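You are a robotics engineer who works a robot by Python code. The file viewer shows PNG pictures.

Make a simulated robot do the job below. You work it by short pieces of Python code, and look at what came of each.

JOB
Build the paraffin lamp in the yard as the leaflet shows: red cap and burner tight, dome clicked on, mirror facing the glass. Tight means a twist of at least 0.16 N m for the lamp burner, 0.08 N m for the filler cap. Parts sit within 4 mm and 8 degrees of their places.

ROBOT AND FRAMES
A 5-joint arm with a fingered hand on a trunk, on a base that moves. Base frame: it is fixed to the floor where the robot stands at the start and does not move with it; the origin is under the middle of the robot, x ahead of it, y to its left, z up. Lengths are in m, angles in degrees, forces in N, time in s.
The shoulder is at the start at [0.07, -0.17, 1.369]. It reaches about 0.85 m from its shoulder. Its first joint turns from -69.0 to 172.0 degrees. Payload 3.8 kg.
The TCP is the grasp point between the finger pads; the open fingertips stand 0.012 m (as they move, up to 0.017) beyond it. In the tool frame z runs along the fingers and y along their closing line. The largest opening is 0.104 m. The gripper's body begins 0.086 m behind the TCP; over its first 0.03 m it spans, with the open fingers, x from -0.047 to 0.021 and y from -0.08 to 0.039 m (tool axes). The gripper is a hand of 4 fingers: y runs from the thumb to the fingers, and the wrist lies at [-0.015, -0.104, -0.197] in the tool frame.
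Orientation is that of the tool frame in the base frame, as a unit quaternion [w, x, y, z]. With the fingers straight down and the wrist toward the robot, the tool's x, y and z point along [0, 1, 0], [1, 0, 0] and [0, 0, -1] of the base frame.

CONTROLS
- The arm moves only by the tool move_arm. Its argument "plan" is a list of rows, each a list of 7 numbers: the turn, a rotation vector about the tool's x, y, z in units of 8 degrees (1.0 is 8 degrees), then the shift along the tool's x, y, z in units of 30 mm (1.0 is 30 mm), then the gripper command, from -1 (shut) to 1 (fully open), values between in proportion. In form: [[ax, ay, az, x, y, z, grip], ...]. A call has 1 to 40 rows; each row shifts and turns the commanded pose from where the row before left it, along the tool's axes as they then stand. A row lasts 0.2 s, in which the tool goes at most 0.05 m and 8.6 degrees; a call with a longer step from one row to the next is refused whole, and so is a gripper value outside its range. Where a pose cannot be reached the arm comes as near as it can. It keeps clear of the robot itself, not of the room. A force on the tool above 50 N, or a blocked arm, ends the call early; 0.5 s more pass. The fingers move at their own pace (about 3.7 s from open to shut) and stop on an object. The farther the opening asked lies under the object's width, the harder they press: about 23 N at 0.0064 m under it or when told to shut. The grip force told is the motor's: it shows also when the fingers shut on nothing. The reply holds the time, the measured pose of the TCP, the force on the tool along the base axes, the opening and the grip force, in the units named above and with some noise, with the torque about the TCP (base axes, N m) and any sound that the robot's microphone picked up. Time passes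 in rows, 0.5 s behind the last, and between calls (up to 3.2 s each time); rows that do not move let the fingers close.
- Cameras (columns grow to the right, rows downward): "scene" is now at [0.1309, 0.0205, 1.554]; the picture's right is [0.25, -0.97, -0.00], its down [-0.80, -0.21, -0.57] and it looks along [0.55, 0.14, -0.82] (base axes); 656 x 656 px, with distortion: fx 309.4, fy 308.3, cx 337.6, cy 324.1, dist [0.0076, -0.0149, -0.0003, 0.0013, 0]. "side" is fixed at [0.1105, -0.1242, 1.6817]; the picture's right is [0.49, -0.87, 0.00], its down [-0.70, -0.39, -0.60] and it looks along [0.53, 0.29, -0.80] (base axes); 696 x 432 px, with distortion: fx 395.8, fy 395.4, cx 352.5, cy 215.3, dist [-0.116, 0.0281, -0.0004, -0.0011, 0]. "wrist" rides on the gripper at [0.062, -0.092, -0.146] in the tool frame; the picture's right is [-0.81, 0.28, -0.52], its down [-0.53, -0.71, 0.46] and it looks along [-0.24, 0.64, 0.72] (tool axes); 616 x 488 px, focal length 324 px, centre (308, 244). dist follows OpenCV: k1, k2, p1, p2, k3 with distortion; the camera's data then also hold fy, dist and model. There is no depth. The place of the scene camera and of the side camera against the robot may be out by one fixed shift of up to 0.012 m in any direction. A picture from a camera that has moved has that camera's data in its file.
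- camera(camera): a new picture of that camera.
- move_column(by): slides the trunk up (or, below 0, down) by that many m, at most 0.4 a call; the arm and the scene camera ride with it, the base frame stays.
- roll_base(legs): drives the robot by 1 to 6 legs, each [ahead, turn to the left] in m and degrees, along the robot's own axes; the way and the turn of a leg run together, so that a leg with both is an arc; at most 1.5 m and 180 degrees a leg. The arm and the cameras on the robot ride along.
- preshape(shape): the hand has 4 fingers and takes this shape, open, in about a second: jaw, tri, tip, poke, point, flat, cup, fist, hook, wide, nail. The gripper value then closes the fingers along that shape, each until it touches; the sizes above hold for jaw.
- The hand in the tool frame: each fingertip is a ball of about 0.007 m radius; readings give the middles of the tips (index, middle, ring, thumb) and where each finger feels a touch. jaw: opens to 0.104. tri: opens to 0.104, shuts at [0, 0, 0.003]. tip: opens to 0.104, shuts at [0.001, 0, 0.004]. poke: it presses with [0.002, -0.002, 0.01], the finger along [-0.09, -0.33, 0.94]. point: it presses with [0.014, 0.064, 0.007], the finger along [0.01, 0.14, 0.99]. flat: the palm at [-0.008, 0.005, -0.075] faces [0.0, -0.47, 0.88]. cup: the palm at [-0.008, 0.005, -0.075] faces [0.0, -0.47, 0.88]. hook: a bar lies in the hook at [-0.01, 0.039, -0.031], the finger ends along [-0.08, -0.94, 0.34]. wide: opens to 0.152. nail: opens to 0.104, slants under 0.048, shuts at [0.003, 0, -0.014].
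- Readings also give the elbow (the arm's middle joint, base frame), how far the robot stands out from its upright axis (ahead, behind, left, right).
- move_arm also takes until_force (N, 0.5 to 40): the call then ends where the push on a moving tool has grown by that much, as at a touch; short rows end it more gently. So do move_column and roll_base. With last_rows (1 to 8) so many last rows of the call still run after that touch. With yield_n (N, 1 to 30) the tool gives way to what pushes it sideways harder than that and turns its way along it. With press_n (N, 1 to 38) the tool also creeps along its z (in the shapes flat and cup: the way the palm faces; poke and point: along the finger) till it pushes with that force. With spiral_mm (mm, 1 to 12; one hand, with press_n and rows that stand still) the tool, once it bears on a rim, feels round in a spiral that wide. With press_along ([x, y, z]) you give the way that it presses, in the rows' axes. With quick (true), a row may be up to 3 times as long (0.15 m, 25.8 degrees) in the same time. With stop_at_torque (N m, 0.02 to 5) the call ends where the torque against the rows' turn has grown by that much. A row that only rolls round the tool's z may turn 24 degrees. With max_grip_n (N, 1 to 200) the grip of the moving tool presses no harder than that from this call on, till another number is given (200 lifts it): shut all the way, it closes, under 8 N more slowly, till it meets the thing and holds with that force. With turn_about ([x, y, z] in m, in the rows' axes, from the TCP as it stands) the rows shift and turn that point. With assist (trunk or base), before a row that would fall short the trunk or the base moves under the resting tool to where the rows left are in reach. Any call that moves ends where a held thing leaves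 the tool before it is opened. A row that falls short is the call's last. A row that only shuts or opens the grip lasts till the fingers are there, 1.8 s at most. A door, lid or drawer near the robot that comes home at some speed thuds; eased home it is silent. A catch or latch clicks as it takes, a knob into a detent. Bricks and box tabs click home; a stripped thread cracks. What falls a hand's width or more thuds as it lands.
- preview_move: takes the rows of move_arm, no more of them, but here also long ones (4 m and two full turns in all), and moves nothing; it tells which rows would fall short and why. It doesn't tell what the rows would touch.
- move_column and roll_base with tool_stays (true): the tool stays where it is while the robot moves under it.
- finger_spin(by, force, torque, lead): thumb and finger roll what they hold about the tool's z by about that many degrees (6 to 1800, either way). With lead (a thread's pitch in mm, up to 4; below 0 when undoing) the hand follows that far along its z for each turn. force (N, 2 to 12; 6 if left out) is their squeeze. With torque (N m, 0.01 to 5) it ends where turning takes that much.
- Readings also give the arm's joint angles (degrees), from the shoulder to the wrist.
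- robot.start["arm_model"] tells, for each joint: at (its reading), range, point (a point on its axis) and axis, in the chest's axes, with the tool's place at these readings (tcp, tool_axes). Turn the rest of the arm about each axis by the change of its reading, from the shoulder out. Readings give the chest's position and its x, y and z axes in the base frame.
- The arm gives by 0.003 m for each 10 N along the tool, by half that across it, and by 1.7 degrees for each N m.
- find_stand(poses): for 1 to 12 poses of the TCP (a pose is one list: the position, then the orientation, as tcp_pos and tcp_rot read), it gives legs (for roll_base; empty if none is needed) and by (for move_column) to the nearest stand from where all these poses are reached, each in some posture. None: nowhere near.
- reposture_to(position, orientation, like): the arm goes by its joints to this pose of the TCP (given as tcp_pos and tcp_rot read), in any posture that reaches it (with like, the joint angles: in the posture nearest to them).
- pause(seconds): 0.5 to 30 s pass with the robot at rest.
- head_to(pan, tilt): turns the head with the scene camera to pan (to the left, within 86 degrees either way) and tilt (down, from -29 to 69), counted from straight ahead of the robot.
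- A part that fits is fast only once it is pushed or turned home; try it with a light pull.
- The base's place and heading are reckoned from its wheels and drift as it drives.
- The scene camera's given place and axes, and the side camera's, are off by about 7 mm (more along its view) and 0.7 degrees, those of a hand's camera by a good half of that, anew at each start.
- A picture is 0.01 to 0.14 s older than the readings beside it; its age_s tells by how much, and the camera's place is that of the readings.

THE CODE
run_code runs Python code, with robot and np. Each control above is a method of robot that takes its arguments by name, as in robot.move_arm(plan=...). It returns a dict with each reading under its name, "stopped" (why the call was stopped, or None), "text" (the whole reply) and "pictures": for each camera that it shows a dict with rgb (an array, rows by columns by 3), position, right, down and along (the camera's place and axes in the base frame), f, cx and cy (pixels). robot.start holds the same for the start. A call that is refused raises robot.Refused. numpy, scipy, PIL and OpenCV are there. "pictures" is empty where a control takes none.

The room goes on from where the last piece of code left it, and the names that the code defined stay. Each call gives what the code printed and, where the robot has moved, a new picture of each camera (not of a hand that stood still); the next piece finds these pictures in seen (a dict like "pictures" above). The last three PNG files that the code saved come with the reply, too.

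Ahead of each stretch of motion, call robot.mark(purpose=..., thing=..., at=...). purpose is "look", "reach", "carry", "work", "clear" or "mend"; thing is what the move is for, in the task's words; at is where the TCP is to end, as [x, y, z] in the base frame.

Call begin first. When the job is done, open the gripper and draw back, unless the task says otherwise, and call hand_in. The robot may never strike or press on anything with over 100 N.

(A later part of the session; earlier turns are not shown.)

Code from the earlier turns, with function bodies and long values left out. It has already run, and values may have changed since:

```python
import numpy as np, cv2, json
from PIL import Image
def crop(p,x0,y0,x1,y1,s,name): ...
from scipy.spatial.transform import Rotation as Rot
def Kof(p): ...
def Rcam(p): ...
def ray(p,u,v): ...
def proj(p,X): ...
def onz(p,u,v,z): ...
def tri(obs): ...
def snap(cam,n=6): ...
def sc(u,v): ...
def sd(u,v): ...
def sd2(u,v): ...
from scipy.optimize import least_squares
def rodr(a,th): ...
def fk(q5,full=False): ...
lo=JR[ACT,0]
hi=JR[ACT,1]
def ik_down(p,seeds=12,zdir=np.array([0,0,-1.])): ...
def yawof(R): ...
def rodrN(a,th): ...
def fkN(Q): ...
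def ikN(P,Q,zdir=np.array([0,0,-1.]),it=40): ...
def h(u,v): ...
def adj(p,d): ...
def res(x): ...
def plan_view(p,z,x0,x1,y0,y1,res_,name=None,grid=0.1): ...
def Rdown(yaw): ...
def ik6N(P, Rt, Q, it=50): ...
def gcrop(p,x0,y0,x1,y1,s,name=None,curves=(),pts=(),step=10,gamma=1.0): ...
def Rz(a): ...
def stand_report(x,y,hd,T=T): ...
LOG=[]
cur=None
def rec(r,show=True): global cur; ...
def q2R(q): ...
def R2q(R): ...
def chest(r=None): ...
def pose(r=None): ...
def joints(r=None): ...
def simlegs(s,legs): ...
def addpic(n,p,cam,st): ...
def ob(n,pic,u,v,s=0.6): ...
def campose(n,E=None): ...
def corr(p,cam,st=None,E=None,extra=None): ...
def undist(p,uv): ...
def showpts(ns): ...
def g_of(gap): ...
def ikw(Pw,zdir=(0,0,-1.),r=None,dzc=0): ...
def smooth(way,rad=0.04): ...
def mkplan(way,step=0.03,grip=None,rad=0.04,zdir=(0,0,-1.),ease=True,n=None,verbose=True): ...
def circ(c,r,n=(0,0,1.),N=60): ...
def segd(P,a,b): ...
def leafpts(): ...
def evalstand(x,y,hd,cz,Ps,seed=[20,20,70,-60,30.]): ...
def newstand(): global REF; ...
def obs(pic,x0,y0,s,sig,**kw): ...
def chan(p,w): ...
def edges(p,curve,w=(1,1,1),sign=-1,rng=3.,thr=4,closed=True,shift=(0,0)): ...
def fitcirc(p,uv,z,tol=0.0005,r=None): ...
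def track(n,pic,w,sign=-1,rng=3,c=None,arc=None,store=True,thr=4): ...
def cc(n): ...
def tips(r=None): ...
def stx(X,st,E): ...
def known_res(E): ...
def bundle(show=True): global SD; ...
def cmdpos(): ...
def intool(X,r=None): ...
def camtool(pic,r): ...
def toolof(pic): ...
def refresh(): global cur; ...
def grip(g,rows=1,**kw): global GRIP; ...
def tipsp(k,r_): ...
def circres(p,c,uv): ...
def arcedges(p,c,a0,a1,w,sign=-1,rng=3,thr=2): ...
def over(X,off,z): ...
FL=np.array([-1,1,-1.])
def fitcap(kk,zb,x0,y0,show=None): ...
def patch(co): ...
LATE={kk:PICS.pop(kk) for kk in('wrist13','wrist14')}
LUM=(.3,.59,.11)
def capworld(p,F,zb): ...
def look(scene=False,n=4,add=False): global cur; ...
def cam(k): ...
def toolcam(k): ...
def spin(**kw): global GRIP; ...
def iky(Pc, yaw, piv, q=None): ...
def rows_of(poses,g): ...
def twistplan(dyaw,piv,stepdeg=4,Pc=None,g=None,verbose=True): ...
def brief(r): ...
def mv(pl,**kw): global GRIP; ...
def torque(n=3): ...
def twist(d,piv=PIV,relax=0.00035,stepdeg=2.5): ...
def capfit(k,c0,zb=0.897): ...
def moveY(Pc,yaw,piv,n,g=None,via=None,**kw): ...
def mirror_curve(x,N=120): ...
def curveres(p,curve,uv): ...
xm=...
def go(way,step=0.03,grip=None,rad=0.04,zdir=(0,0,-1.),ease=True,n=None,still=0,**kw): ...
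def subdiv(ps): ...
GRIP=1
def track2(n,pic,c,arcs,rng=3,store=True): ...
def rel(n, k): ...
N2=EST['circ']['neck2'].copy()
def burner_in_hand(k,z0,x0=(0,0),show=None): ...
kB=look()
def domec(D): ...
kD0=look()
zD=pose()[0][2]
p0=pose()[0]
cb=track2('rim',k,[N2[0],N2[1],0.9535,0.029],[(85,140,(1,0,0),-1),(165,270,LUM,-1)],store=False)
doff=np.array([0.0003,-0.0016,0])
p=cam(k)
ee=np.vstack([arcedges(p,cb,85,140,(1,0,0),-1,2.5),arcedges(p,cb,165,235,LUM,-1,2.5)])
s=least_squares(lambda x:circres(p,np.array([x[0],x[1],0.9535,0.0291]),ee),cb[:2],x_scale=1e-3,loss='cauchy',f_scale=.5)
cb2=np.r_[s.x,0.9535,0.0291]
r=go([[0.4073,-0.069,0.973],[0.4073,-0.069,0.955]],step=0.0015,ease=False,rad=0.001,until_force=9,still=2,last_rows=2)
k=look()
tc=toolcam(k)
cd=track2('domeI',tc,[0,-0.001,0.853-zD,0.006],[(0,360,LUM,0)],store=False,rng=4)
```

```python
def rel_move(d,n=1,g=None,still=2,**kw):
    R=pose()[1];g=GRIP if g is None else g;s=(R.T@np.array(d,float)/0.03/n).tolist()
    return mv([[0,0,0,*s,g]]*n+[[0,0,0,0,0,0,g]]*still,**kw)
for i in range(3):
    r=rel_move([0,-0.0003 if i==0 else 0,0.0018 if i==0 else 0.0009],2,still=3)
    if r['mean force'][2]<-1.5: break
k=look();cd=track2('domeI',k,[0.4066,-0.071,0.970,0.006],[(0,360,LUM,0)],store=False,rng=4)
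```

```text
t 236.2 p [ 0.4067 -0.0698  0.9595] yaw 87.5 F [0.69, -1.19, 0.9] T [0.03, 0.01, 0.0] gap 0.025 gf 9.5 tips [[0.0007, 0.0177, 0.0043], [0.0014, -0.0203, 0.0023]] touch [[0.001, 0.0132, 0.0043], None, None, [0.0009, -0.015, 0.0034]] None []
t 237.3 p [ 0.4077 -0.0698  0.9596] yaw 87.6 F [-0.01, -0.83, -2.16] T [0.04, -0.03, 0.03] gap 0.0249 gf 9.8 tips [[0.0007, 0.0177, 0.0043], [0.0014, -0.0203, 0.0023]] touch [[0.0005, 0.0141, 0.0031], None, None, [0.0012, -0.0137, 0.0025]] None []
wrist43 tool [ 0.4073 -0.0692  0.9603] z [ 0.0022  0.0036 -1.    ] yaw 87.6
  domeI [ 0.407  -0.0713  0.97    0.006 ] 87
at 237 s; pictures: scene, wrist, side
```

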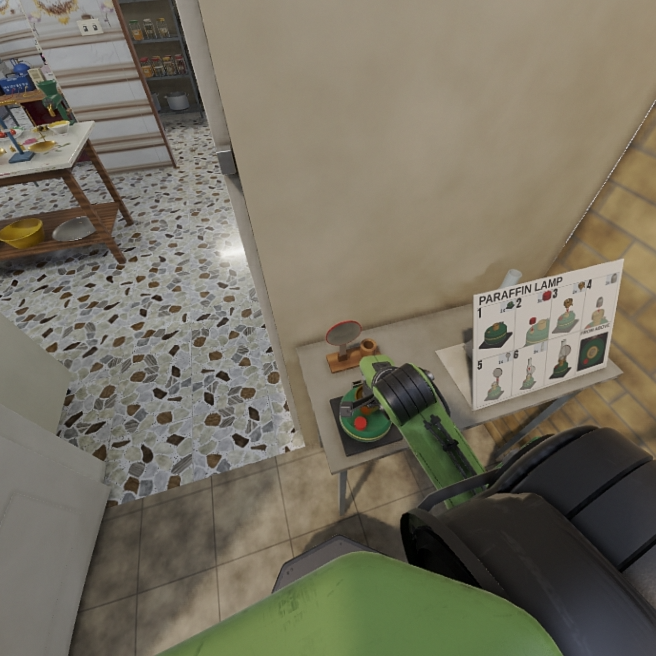

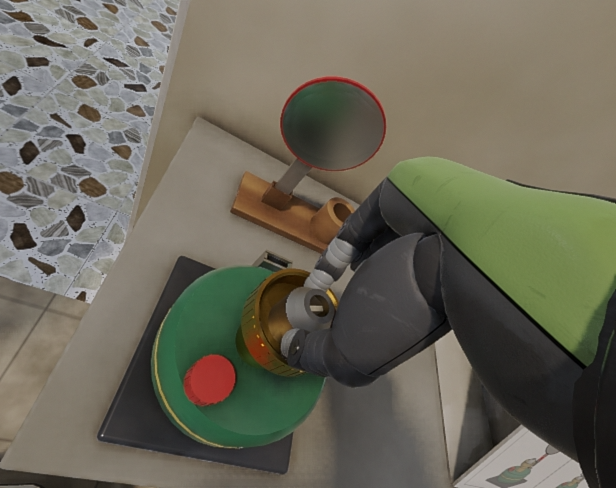

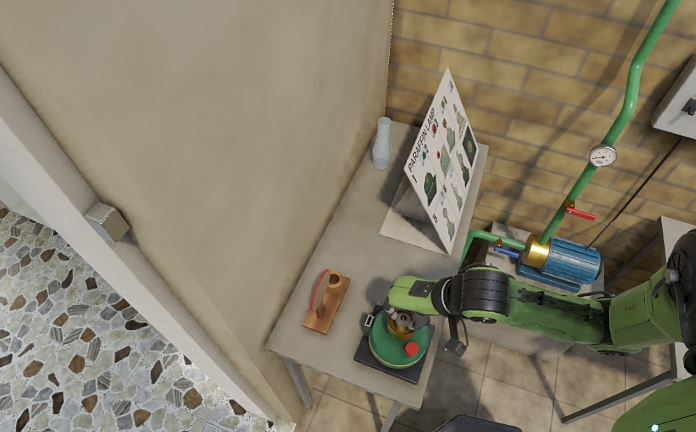

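```python
robot.mark(purpose='clear',thing='dome',at=[0.407,-0.065,1.0])
rel_move([0,0,-0.0005],1,g=g_of(0.032),still=2)
bundle(False)
S=np.array([0.3985,-0.0045,0.893])
ims=[]
for kk in('wrist25','wrist29',kB):
    ims.append(plan_view(cam(kk),0.893,S[0]-.025,S[0]+.025,S[1]-.015,S[1]+.015,0.00007,None,0.01))
Image.fromarray(np.hstack(ims)).save('a.png')
def vplane(p,o,yaw,a0,a1,z0,z1,res_):
    u=np.array([np.cos(np.radians(yaw)),np.sin(np.radians(yaw)),0]);A,Z=np.meshgrid(np.arange(a0,a1,res_),np.arange(z1,z0,-res_))
    X=np.array([o[0],o[1],0])+A.reshape(-1,1)*u+Z.reshape(-1,1)*[0,0,1];uv=proj(p,X).astype(np.float32)
    im=cv2.remap(p['rgb'],uv[:,0].reshape(A.shape),uv[:,1].reshape(A.shape),cv2.INTER_CUBIC)
    for z in np.arange(np.ceil(z0*100)/100,z1,.01):
        cv2.putText(im,'%.2f'%z,(0,int((z1-z)/res_)),0,.4,(255,255,0),1)
        for a in np.arange(np.ceil(a0*100)/100,a1,.01): cv2.drawMarker(im,(int(round((a-a0)/res_)),int(round((z1-z)/res_))),(0,255,255),0,5,1)
    return im
nm=np.array([np.cos(np.radians(98.9)),np.sin(np.radians(98.9)),0])
Image.fromarray(np.hstack([vplane(cam(kk),xm[:3]+0.006*nm,8.9,-.025,.025,0.81,0.93,0.00015) for kk in('wrist2','wrist29','wrist30','wrist27')])).save('b.png')
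for dzc in(0,0.08,0.11):
    Q,ok,Rs,pw=ikw([[0.3826,0.101,0.976],[0.3826,0.101,1.05],[0.399,-0.008,1.055],[0.399,-0.008,1.015]],dzc=dzc);print(dzc,ok,[round(yawof(R),1) for R in Rs],Q[:,2:4].round(0).tolist())
```

```text
t 238.5 p [ 0.4065 -0.0682  0.9615] yaw 87.6 F [0.42, 0.52, -0.19] T [0.05, -0.01, 0.04] gap 0.0315 gf 0.1 tips [[0.0003, 0.0203, 0.0037], [0.0008, -0.0229, 0.0023]] touch [[0.0044, 0.024, 0.0098], None, None, [0.0032, -0.0225, 0.0064]] None []
0 [ True  True  True  True] [np.float64(85.6), np.float64(83.5), np.float64(81.3), np.float64(83.2)] [[106.0, -86.0], [112.0, -100.0], [136.0, -110.0], [132.0, -100.0]]
0.08 [ True  True  True  True] [np.float64(88.1), np.float64(85.8), np.float64(85.2), np.float64(87.2)] [[94.0, -70.0], [105.0, -84.0], [127.0, -90.0], [122.0, -81.0]]
0.11 [ True  True  True  True] [np.float64(89.1), np.float64(86.7), np.float64(86.7), np.float64(88.6)] [[89.0, -64.0], [101.0, -79.0], [123.0, -83.0], [117.0, -75.0]]
at 239 s; pictures: scene, wrist, side, a.png, b.png
```

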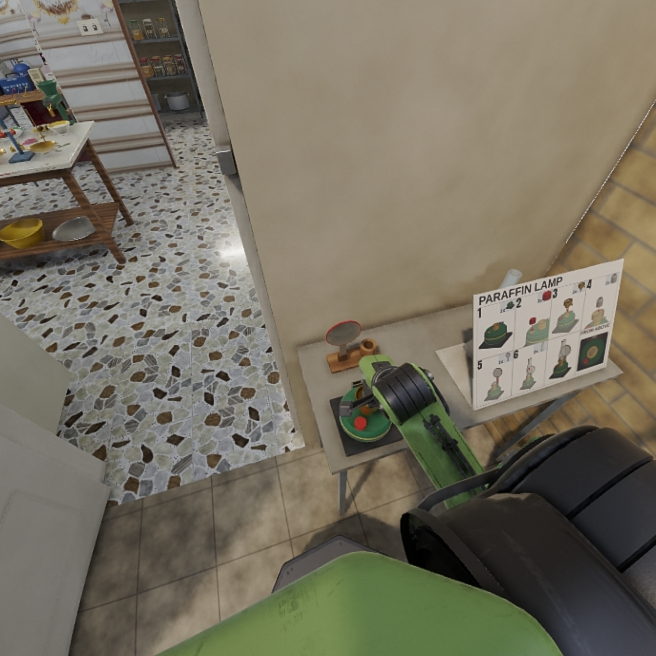

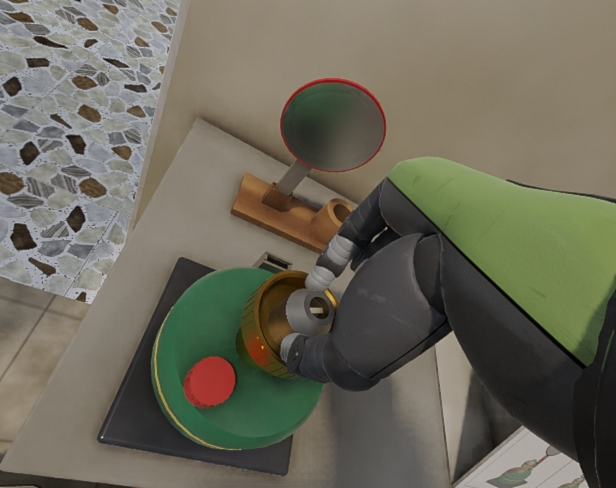

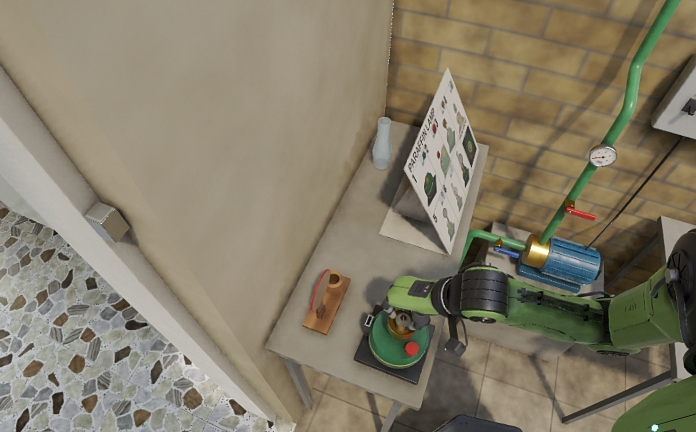

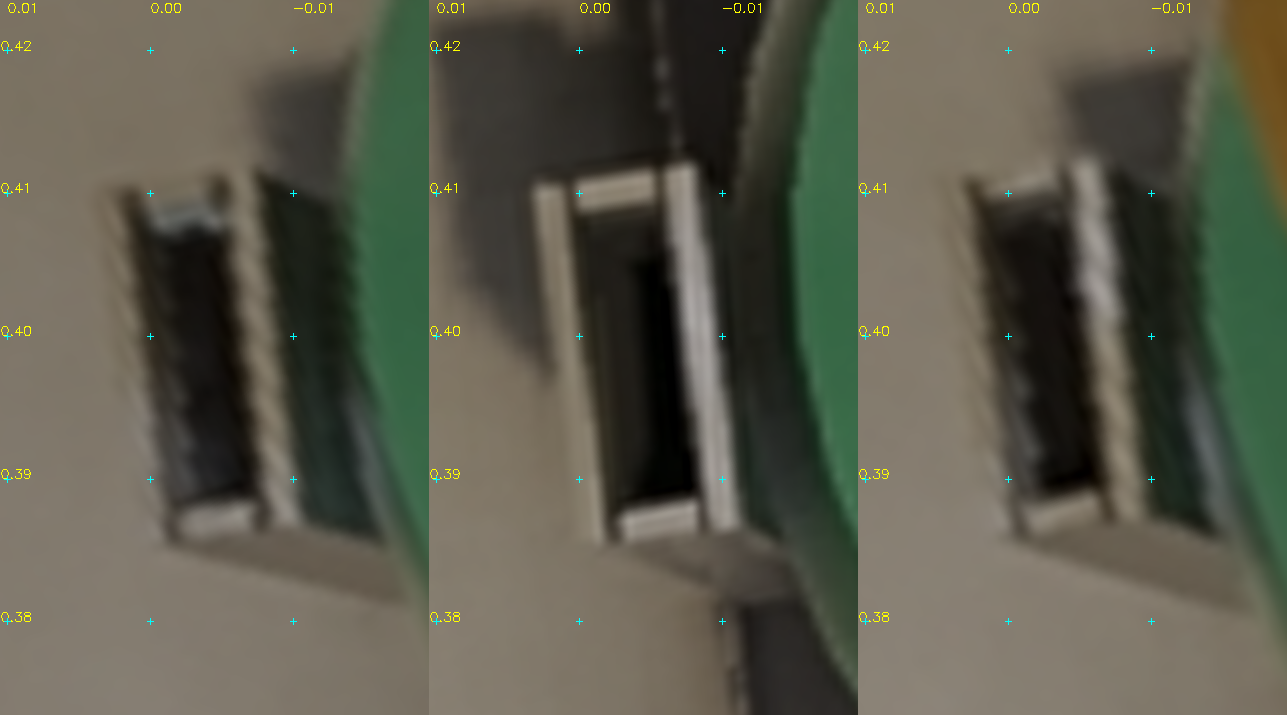

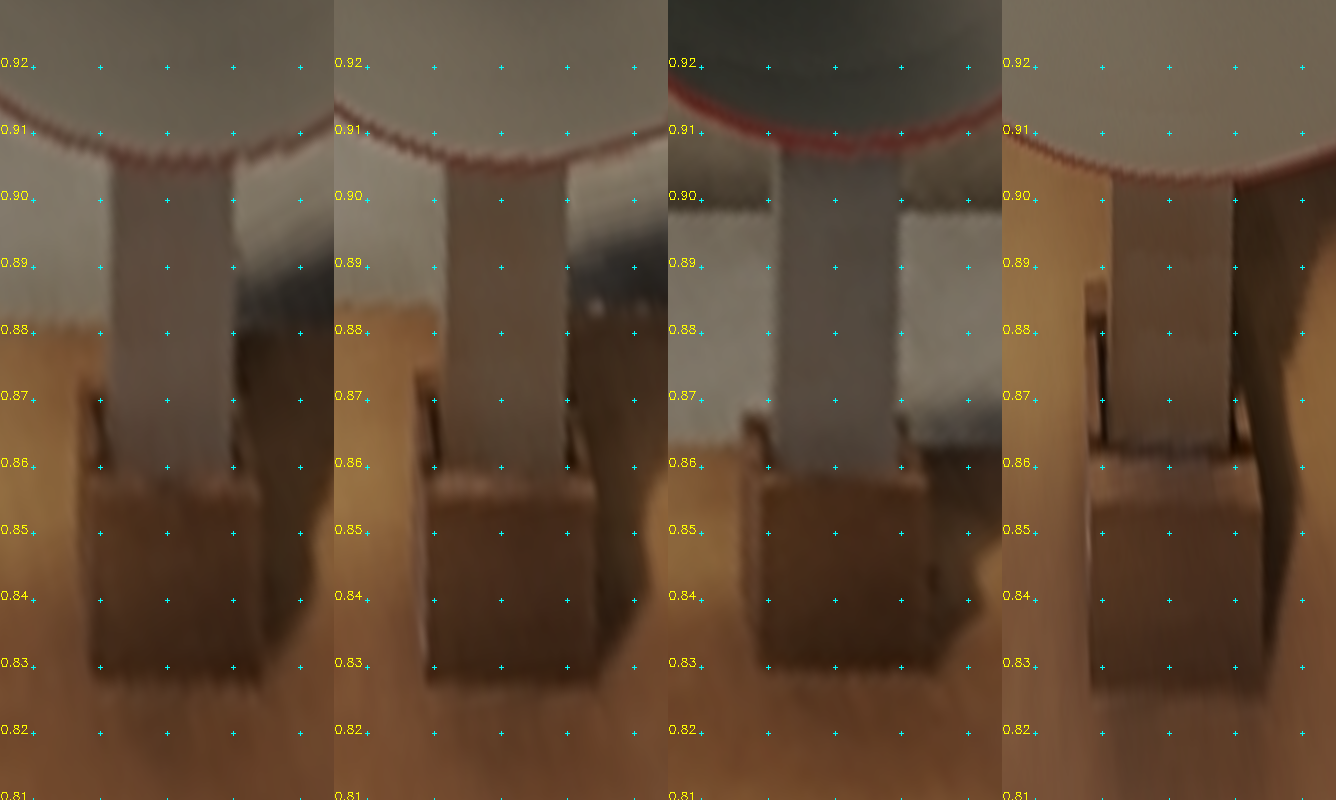

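```python
robot.mark(purpose='clear',thing='dome',at=[0.407,-0.068,1.04])
brief(rec(robot.move_column(by=0.08),False))
robot.mark(purpose='reach',thing='mirror',at=[0.3826,0.101,0.976])
rec(robot.preshape(shape='tri'),False);GRIP=1
kS=look()
MC=xm[:3]+0.002*nm;print(MC)
PIVM=[0,0,0.0037]
moveY([MC[0],MC[1],1.022],98.9,PIVM,10,g=g_of(0.032),via=[[0.388,0.07,1.04]],still=2)
k=look();p=cam(k)
gcrop(cam(kS),150,260,330,440,6,'a.png',[circ([N2[0],N2[1],0.9535],0.029),circ([N2[0],N2[1],0.9705],0.0095)],gamma=.7,step=20)
gcrop(p,150,220,400,440,5,'b.png',[mirror_curve(xm)],gamma=.7,step=20);
```

```text
t 240.0 p [ 0.4064 -0.0691  1.0411] yaw 87.6 F [1.1, -0.2, -0.5] T [0.03, 0.03, -0.01] gap 0.0309 gf 0.0 tips [[0.0, 0.0246, 0.0047], [0.0009, -0.0242, 0.003]] touch None None []
wrist44 tool [ 0.4074 -0.0684  1.0411] z [ 0.0015  0.0033 -1.    ] yaw 87.6
[0.3826 0.1013 0.9583]
  end q [ 13.  11. 101. -79.   5.] lean -7.9
t 243.9 p [0.3823 0.1014 1.0252] yaw 98.9 F [-0.06, -0.02, -0.16] T [-0.01, 0.01, 0.02] gap 0.0326 gf 0.1 tips [[0.0085, 0.0228, 0.0043], [0.0009, -0.024, 0.0032]] touch None None []
wrist45 tool [0.3811 0.1015 1.0248] z [ 0.1331  0.0218 -0.9909] yaw 98.8
at 244 s; pictures: scene, wrist, side, a.png, b.png
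```

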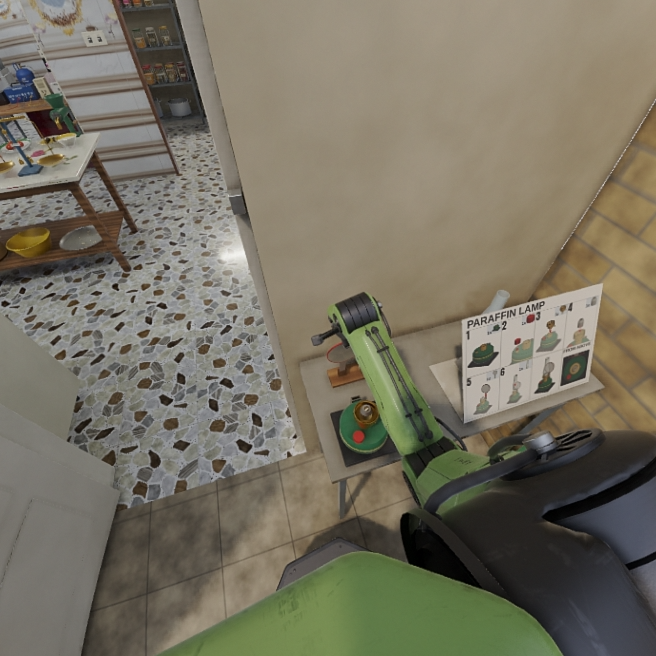

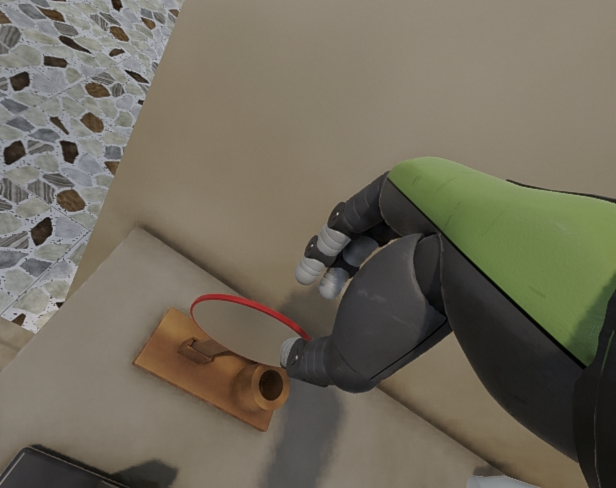

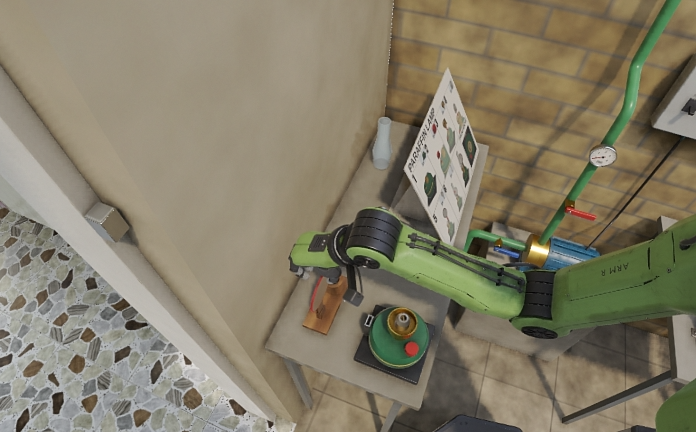

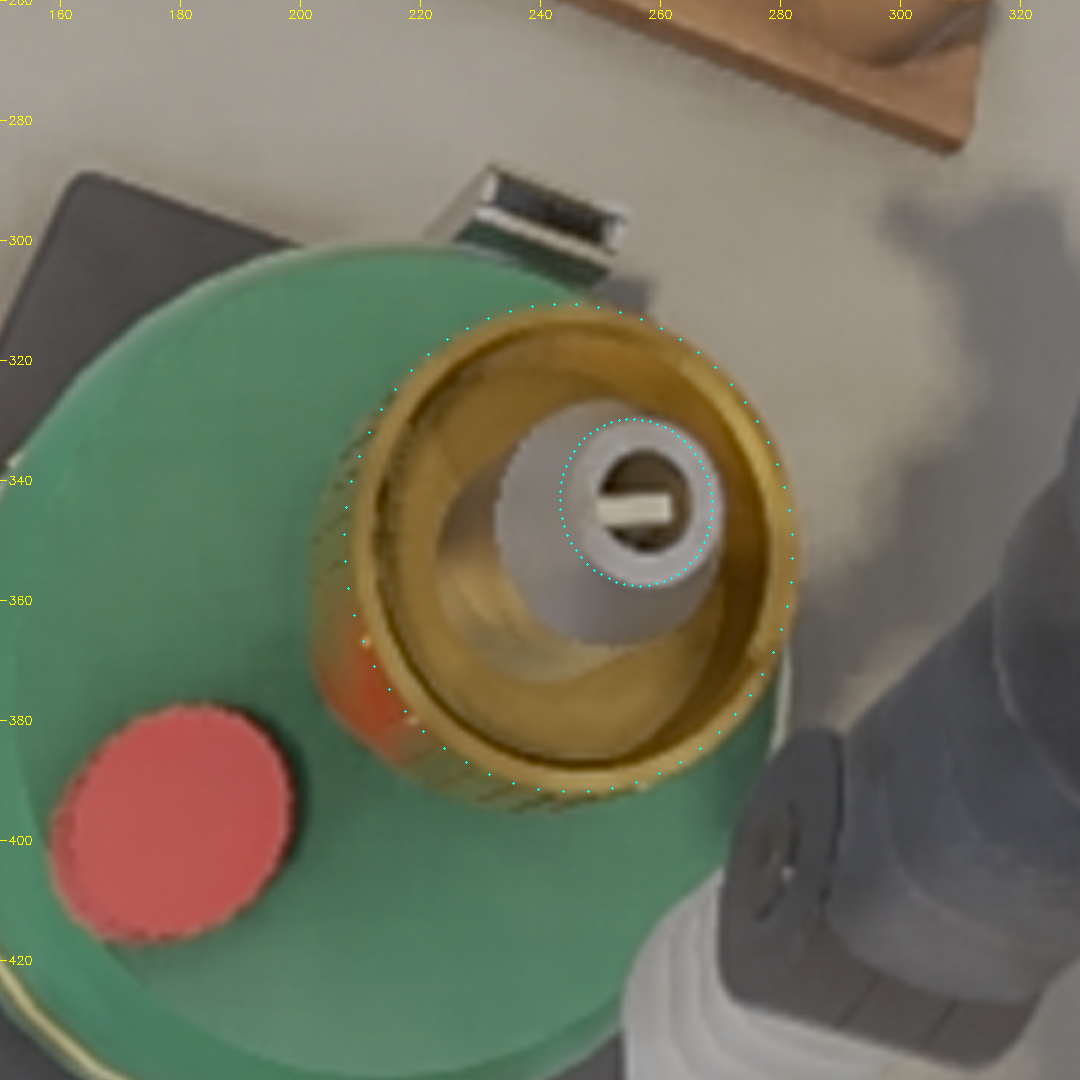

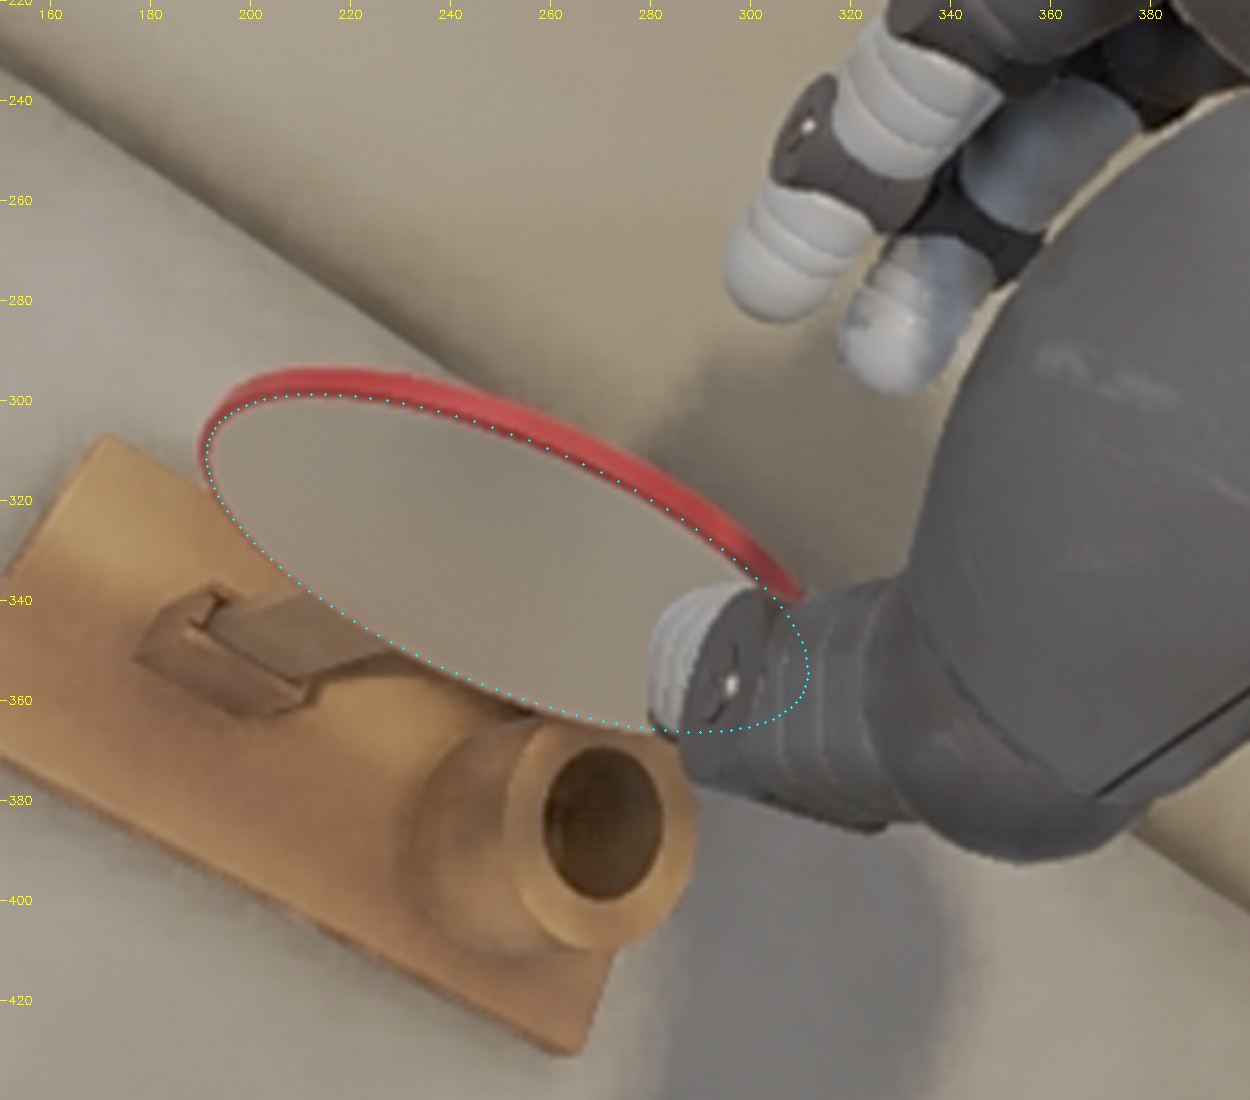

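```python
G_=MC+0.0011*nm
moveY([G_[0],G_[1],0.974],98.9,PIVM,6,g=g_of(0.015),still=1)
kM0=look()
def fitmirror(k,x0,rgs=(5,3,2),prior=None):
    p=cam(k) if isinstance(k,str) else k;x=np.array(x0,float)
    for rg in rgs:
        e=edges(p,mirror_curve(x,180),(1,-1,0),sign=1,rng=rg,thr=5)
        f=lambda y:np.r_[curveres(p,mirror_curve(np.r_[y[:3],xm[3],y[3:]],180),e),[] if prior is None else prior(y)]
        s=least_squares(f,np.r_[x[:3],x[4:]],x_scale=[1e-3]*3+[1,1],loss='cauchy',f_scale=0.5);x=np.r_[s.x[:3],xm[3],s.x[3:]]
    print('mirror',x,len(e),np.median(np.abs(s.fun)).round(2));return x
x0_=fitmirror(kM0,xm);print(intool(x0_[:3]))
mv([[0,0,0,0,0,0,-1]]*3,max_grip_n=14);print(cur['fingertips'])
kM1=look();x1_=fitmirror(kM1,x0_);print(intool(x1_[:3]))
Image.fromarray(np.hstack([gcrop(cam(kk),180,240,360,400,4,None,[mirror_curve(x_)],gamma=.7,step=20) for kk,x_ in((kM0,x0_),(kM1,x1_))])).save('a.png')
```

```text
end q [ 11.  10.  94. -69.   5.] lean -7.1
t 245.8 p [0.3829 0.1028 0.9793] yaw 99.1 F [0.0, -0.2, 0.3] T [0.0, 0.02, 0.02] gap 0.0137 gf 0.0 tips [[0.0089, 0.0157, 0.0048], [0.0001, -0.0175, 0.0034]] touch None None []
wrist46 tool [0.382  0.1027 0.979 ] z [ 0.1261  0.0162 -0.9919] yaw 99.1
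mirror [ 0.3827  0.0968  0.963   0.0436 98.9601  2.4922] 98 0.1
[ 0.0023 -0.0058  0.0159]
t 247.3 p [0.383  0.1025 0.9795] yaw 99.1 F [0.06, 0.18, 0.33] T [0.04, 0.04, -0.07] gap 0.0001 gf 14.0 tips [[0.0102, 0.0065, 0.0049], [-0.0002, -0.0068, 0.0034]] touch [[0.0102, 0.0011, 0.0045], [-0.0096, 0.0012, 0.0035], None, [0.0001, -0.0021, 0.0028]] None []
[[0.0102, 0.0065, 0.0049], [-0.0091, 0.0066, 0.0041], [-0.0246, -0.0071, -0.0613], [-0.0002, -0.0068, 0.0034]]
wrist47 tool [0.3821 0.1024 0.9792] z [ 0.1246  0.0178 -0.9921] yaw 99.1
mirror [ 0.383   0.0988  0.9606  0.0436 99.7327  1.9011] 107 0.1
[ 0.0021 -0.0037  0.0186]
at 247 s; pictures: scene, wrist, side, a.png
```

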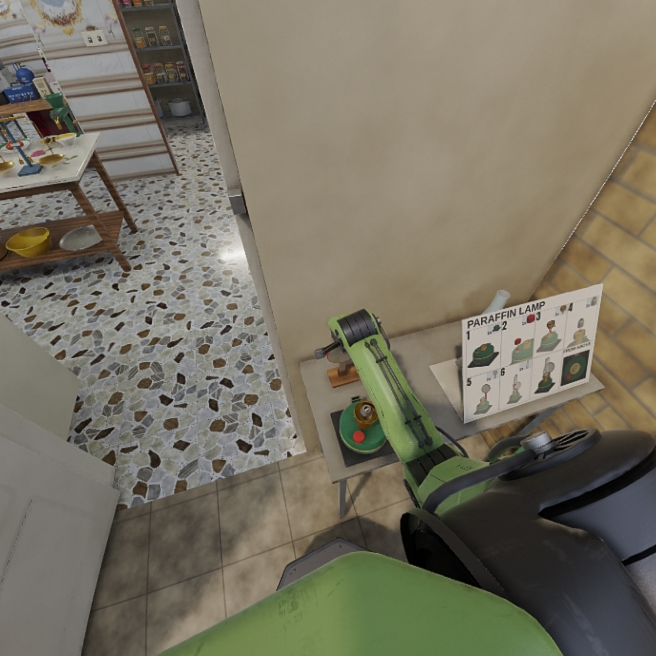

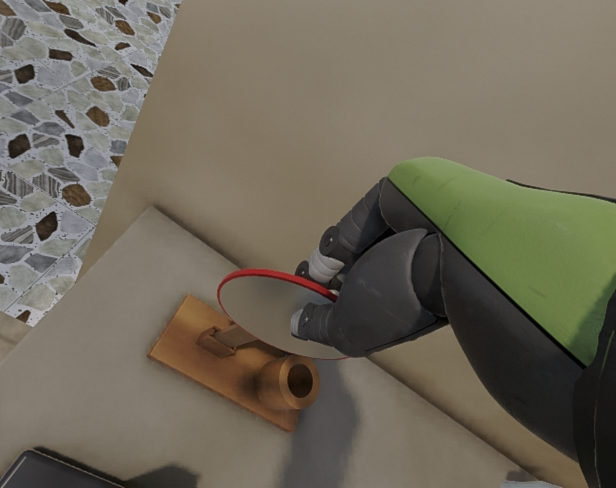

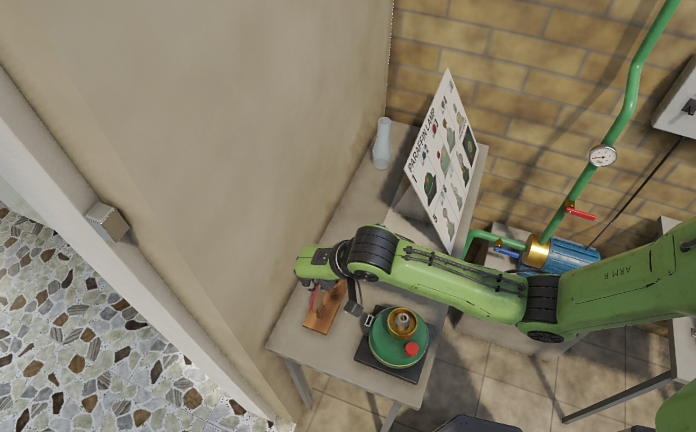

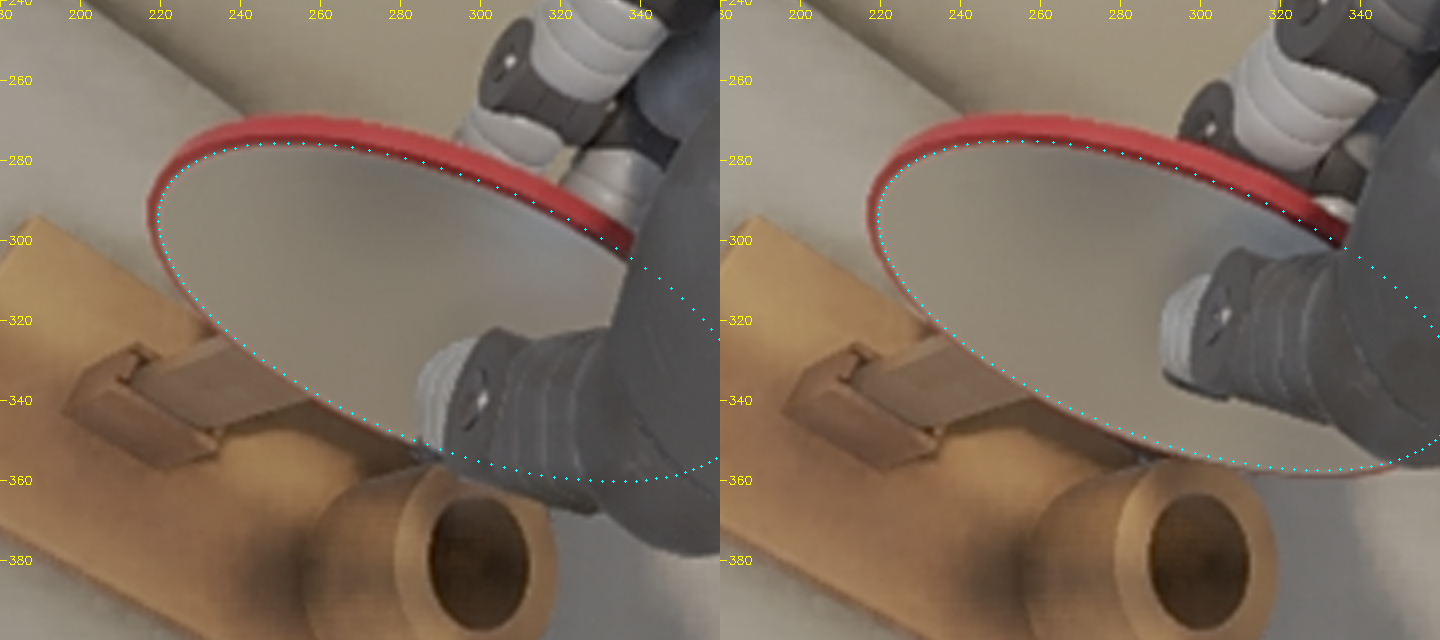

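```python
SL=np.array([0.3987,-0.0041,0.893])
tipw=xm[:3]+0.0065*nm;tipw[2]=0.831;TIP=intool(tipw);print(TIP)
robot.mark(purpose='carry',thing='mirror',at=[0.399,-0.008,1.012])
moveY(tipw+[0,0,0.04],99.0,TIP,5,until_force=5)
assert not cur['stopped']
kM2=look()
moveY(SL+[0,0,0.016],97.7,TIP,8,via=[tipw+[0.002,-0.012,0.078]],still=2)
k=look();p=cam(k);a,R=pose()
def rect(c,yaw,w,d):
    u=np.array([np.cos(np.radians(yaw)),np.sin(np.radians(yaw)),0]);v=np.array([-u[1],u[0],0]);cs=[c+sx*w/2*u+sy*d/2*v for sx,sy in((-1,-1),(1,-1),(1,1),(-1,1),(-1,-1))]
    return np.vstack([np.linspace(cs[i],cs[i+1],10) for i in range(4)])
gcrop(p,165,305,265,385,12,'a.png',[rect(SL,7.7,0.0255,0.0115)],[a+R@TIP],gamma=.7)
gcrop(cam(kM2),165,305,265,385,8,'b.png',gamma=.7)
Sd=corr(snap('side',6),'side');gcrop(Sd,345,275,400,340,14,'c.png',[rect(SL,7.7,0.0255,0.0115)],[a+R@TIP],gamma=.8);
```

```text
[0.0183 0.0037 0.1471]
  end q [ 13.  11. 101. -77.   5.] lean -7.8
t 249.3 p [0.3825 0.101  1.0183] yaw 98.6 F [0.1, -0.4, -0.7] T [0.0, 0.01, -0.02] gap 0.0001 gf 14.0 tips [[0.0091, 0.0047, 0.0049], [-0.0012, -0.0066, 0.0027]] touch [[0.0092, -0.0004, 0.0048], [-0.0086, 0.0029, 0.004], None, [0.0, -0.002, 0.0033]] None []
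wrist48 tool [0.3821 0.1014 1.0177] z [ 0.1298  0.0209 -0.9913] yaw 98.7
  end q [ -2.  14. 128. -90.  10.] lean -7.7
t 251.6 p [ 0.3978 -0.0077  1.0591] yaw 98.2 F [0.09, -0.17, -0.95] T [0.0, -0.01, 0.01] gap 0.0001 gf 14.0 tips [[0.0091, 0.0047, 0.0049], [0.0004, -0.0074, 0.0036]] touch [[0.0088, 0.001, 0.0056], [-0.0102, 0.0019, 0.0041], None, [0.0, -0.0016, 0.0041]] None []
wrist49 tool [ 0.3979 -0.0074  1.0589] z [ 0.1392  0.0178 -0.9901] yaw 98.2
at 252 s; pictures: scene, wrist, side, a.png, b.png, c.png
```

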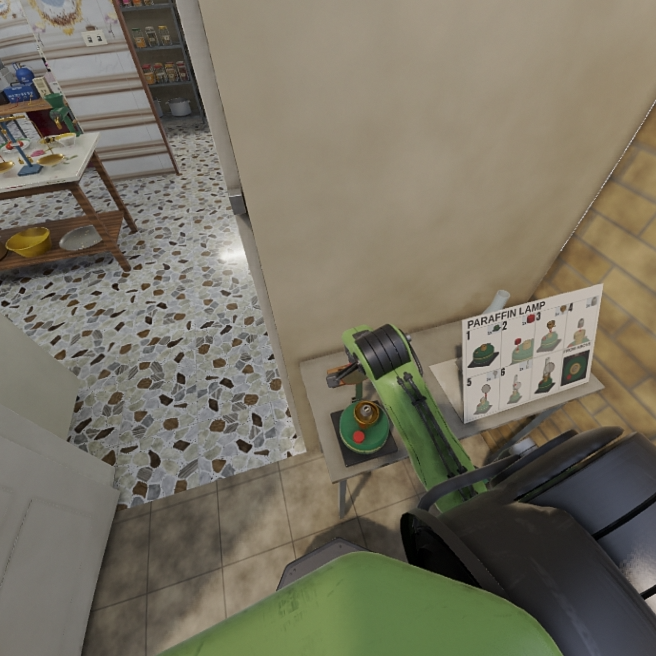

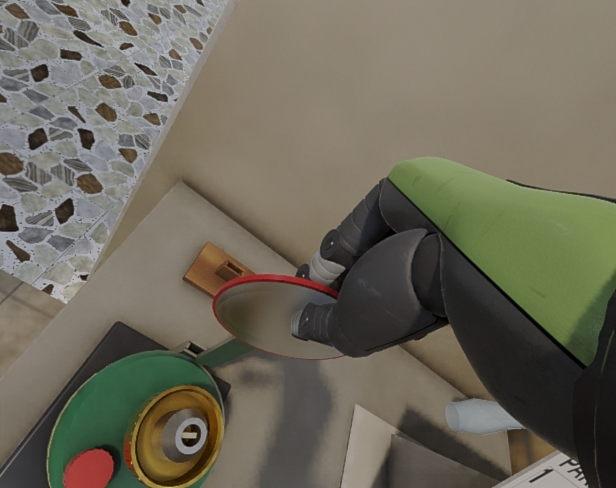

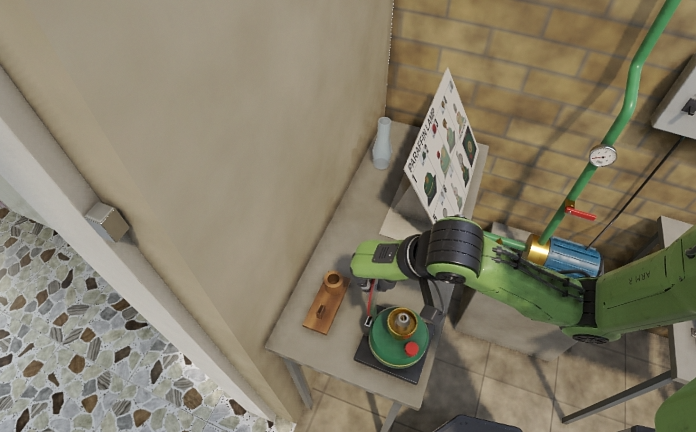

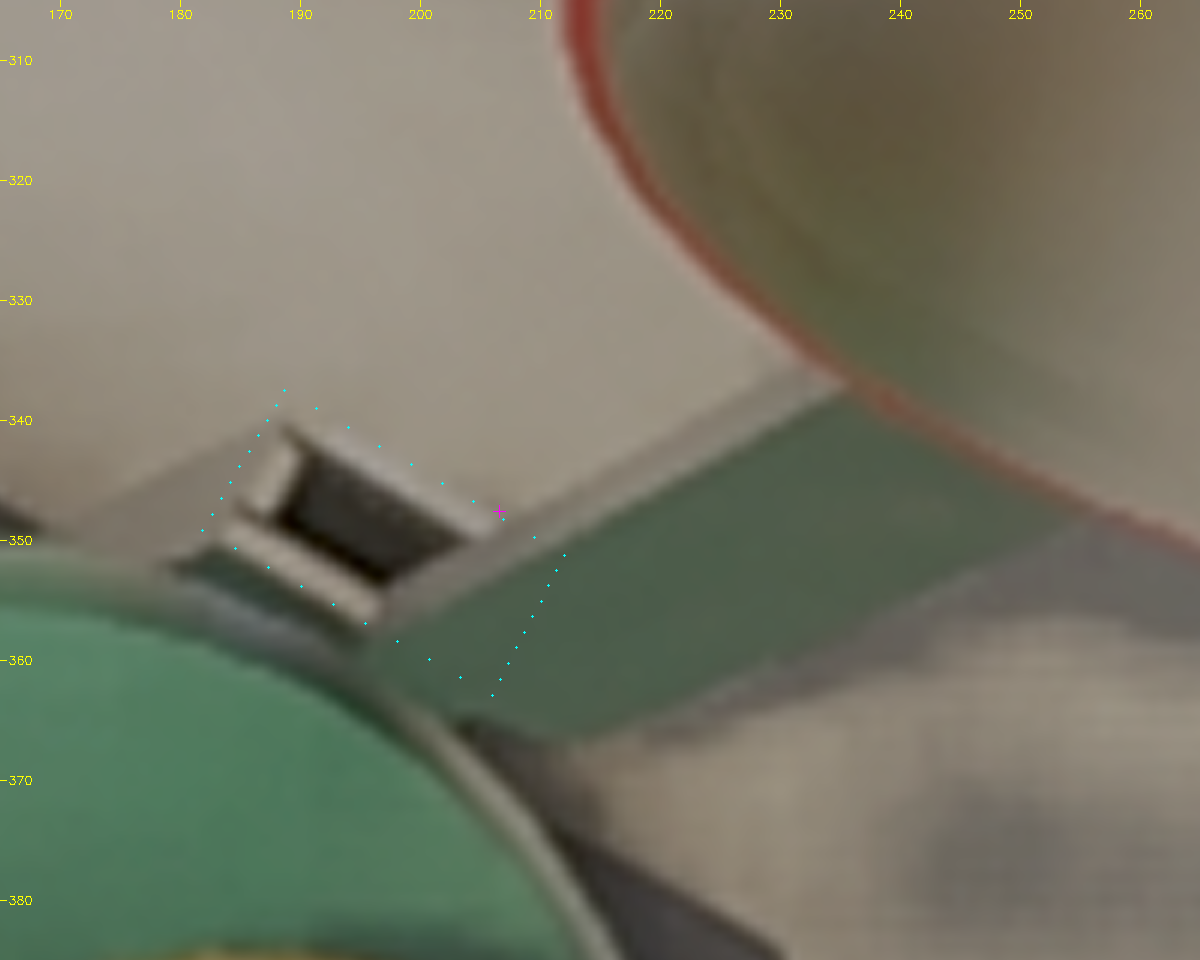

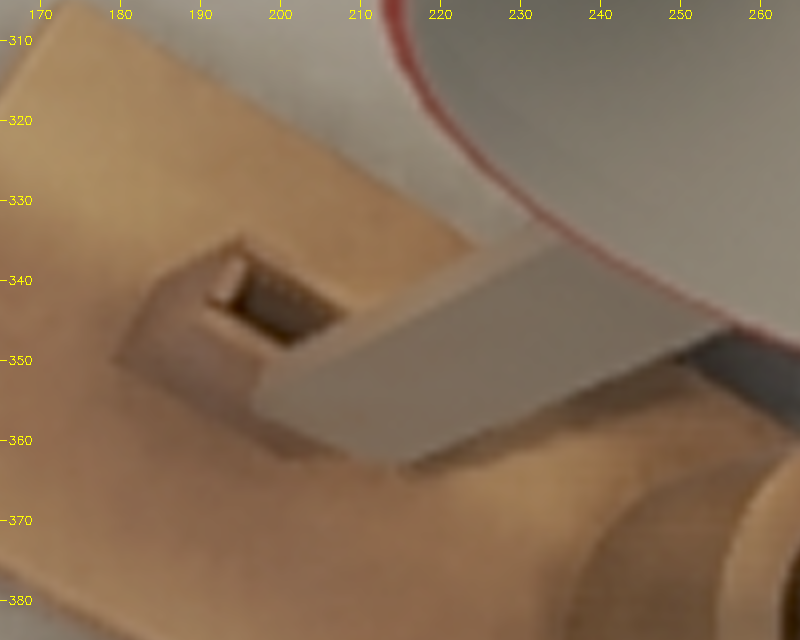

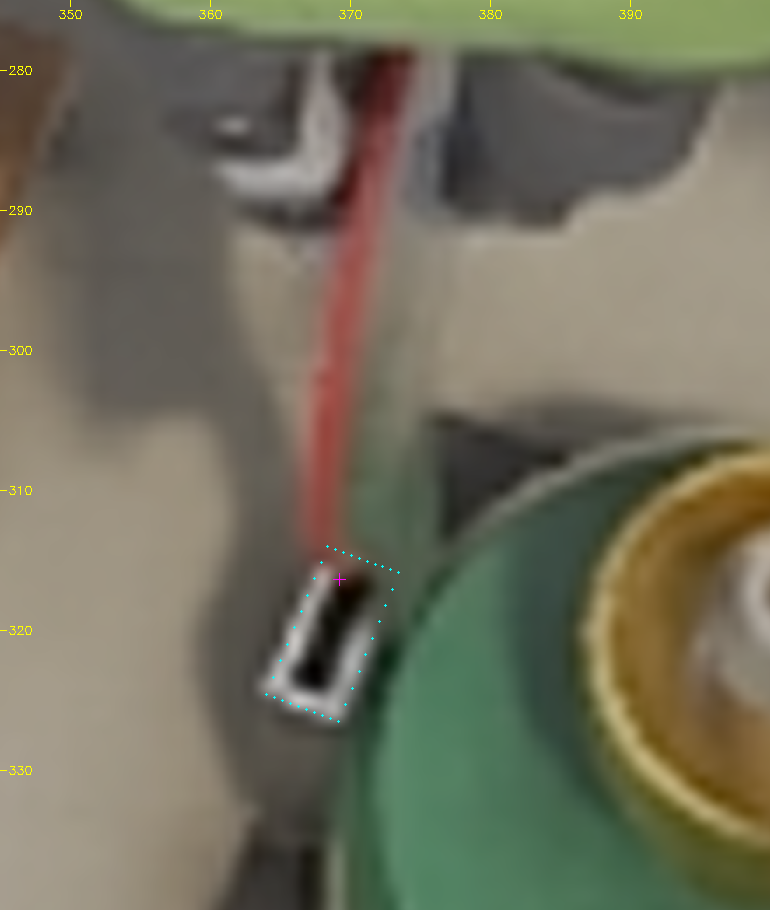

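```python
PINCH=np.array([0,-0.0015,0.004]);Lm=np.linalg.norm(TIP-PINCH)
RM0=toolof(LATE[kM1][0])[1].T@np.c_[np.cross(nm,[0,0,1.]),nm,[0,0,1.]]   # mirror axes (across, normal, up) in the tool frame at the grasp
def tip_from_pixel(k,uv):
    o,d=ray(toolcam(k),*uv);o=o*FL;d=d*FL;b=d@(o-PINCH);t=-b+np.sqrt(b*b-((o-PINCH)@(o-PINCH)-Lm**2));T_=o+t*d
    a,b=(TIP-PINCH)/Lm,(T_-PINCH)/Lm;Rr_=Rot.from_rotvec(np.cross(a,b)).as_matrix();print('tip',T_,'turn',np.degrees(np.cross(a,b)).round(2));return T_,Rr_@RM0
def ikm(Pc,yaw,piv,ny,q=None):
    cp,cR=chest();qq=joints();p,R=pose();a0,M0=fk(qq);off=cR.T@(p-cp)-a0;dM=M0.T@cR.T@R;q=qq if q is None else q
    yd=cR.T@np.array([np.cos(np.radians(yaw)),np.sin(np.radians(yaw)),0]) if np.isscalar(yaw) else cR.T@yaw;Pt=cR.T@(Pc-cp)-off
    def f(q):
        a,M=fk(q);M=M@dM;return np.r_[(a+M@piv-Pt)*5,M@ny-yd]
    s=least_squares(f,q,bounds=(lo,hi));a,M=fk(s.x);return s.x,s.cost<1e-8,cR@(a+off)+cp,cR@M@dM
def moveM(Pc,yaw,piv,RM,n,still=0,first=None,**kw):
    p,R=pose();P0=p+R@piv;n0=R@RM[:,1];n1=np.array([np.cos(np.radians(yaw)),np.sin(np.radians(yaw)),0]);q=None;ps=[]
    for i in range(1,n+1):
        f_=i/n;g_=f_ if first is None else min(1,i/first);nn=n0+(n1-n0)*g_
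        q,ok,a,M=ikm(P0+(Pc-P0)*np.array([g_,g_,f_]),nn/np.linalg.norm(nn),piv,RM[:,1],q);assert ok,q;ps.append((a,M))
    print('  end q',q.round(0),'stem up',(M@RM[:,2]).round(3))
    return mv(rows_of(ps,GRIP)+[[0,0,0,0,0,0,GRIP]]*still,**kw)
T1,RM1=tip_from_pixel(k,(204.8,361.5));print('tip world',a+R@T1)
moveM(SL+[0,-0.0005,0.007],97.7,T1,RM1,5,still=3)
k=look();p=cam(k);a,R=pose();print(a+R@T1,R@RM1[:,2])
def stemc(T_,RM):
    a,R=pose();M=R@RM;c=a+R@T_;L_=[]
    for sx,sy in((-1,-1),(1,-1),(-1,1)): b=c+M@np.array([sx*.009,sy*.002,0]);L_.append(np.linspace(b,b+M[:,2]*0.07,15))
    return L_
gcrop(p,165,305,265,385,12,'a.png',[rect(SL,7.7,0.0255,0.0115)]+stemc(T1,RM1),gamma=.7);
```

```text
tip [ 0.0141 -0.0071  0.1476] turn [ 4.23 -1.68 -0.48]
tip world [ 0.4056 -0.0137  0.9109]
  end q [ -6.  14. 128. -82.  12.] stem up [-0.014 -0.002  1.   ]
t 253.2 p [ 0.3955 -0.0098  1.048 ] yaw 97.6 F [-0.18, 0.01, -0.77] T [0.02, 0.01, -0.02] gap 0.0001 gf 14.4 tips [[0.0091, 0.0047, 0.0049], [0.0004, -0.0074, 0.0036]] touch [[0.0088, -0.0006, 0.0047], [-0.0105, 0.0017, 0.0038], None, [0.0001, -0.002, 0.0047]] None []
wrist50 tool [ 0.3958 -0.0096  1.0468] z [ 0.0952  0.0842 -0.9919] yaw 97.6
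[ 0.3969 -0.0059  0.8984] [-0.009  -0.0002  1.    ]
at 253 s; pictures: scene, wrist, side, a.png
```

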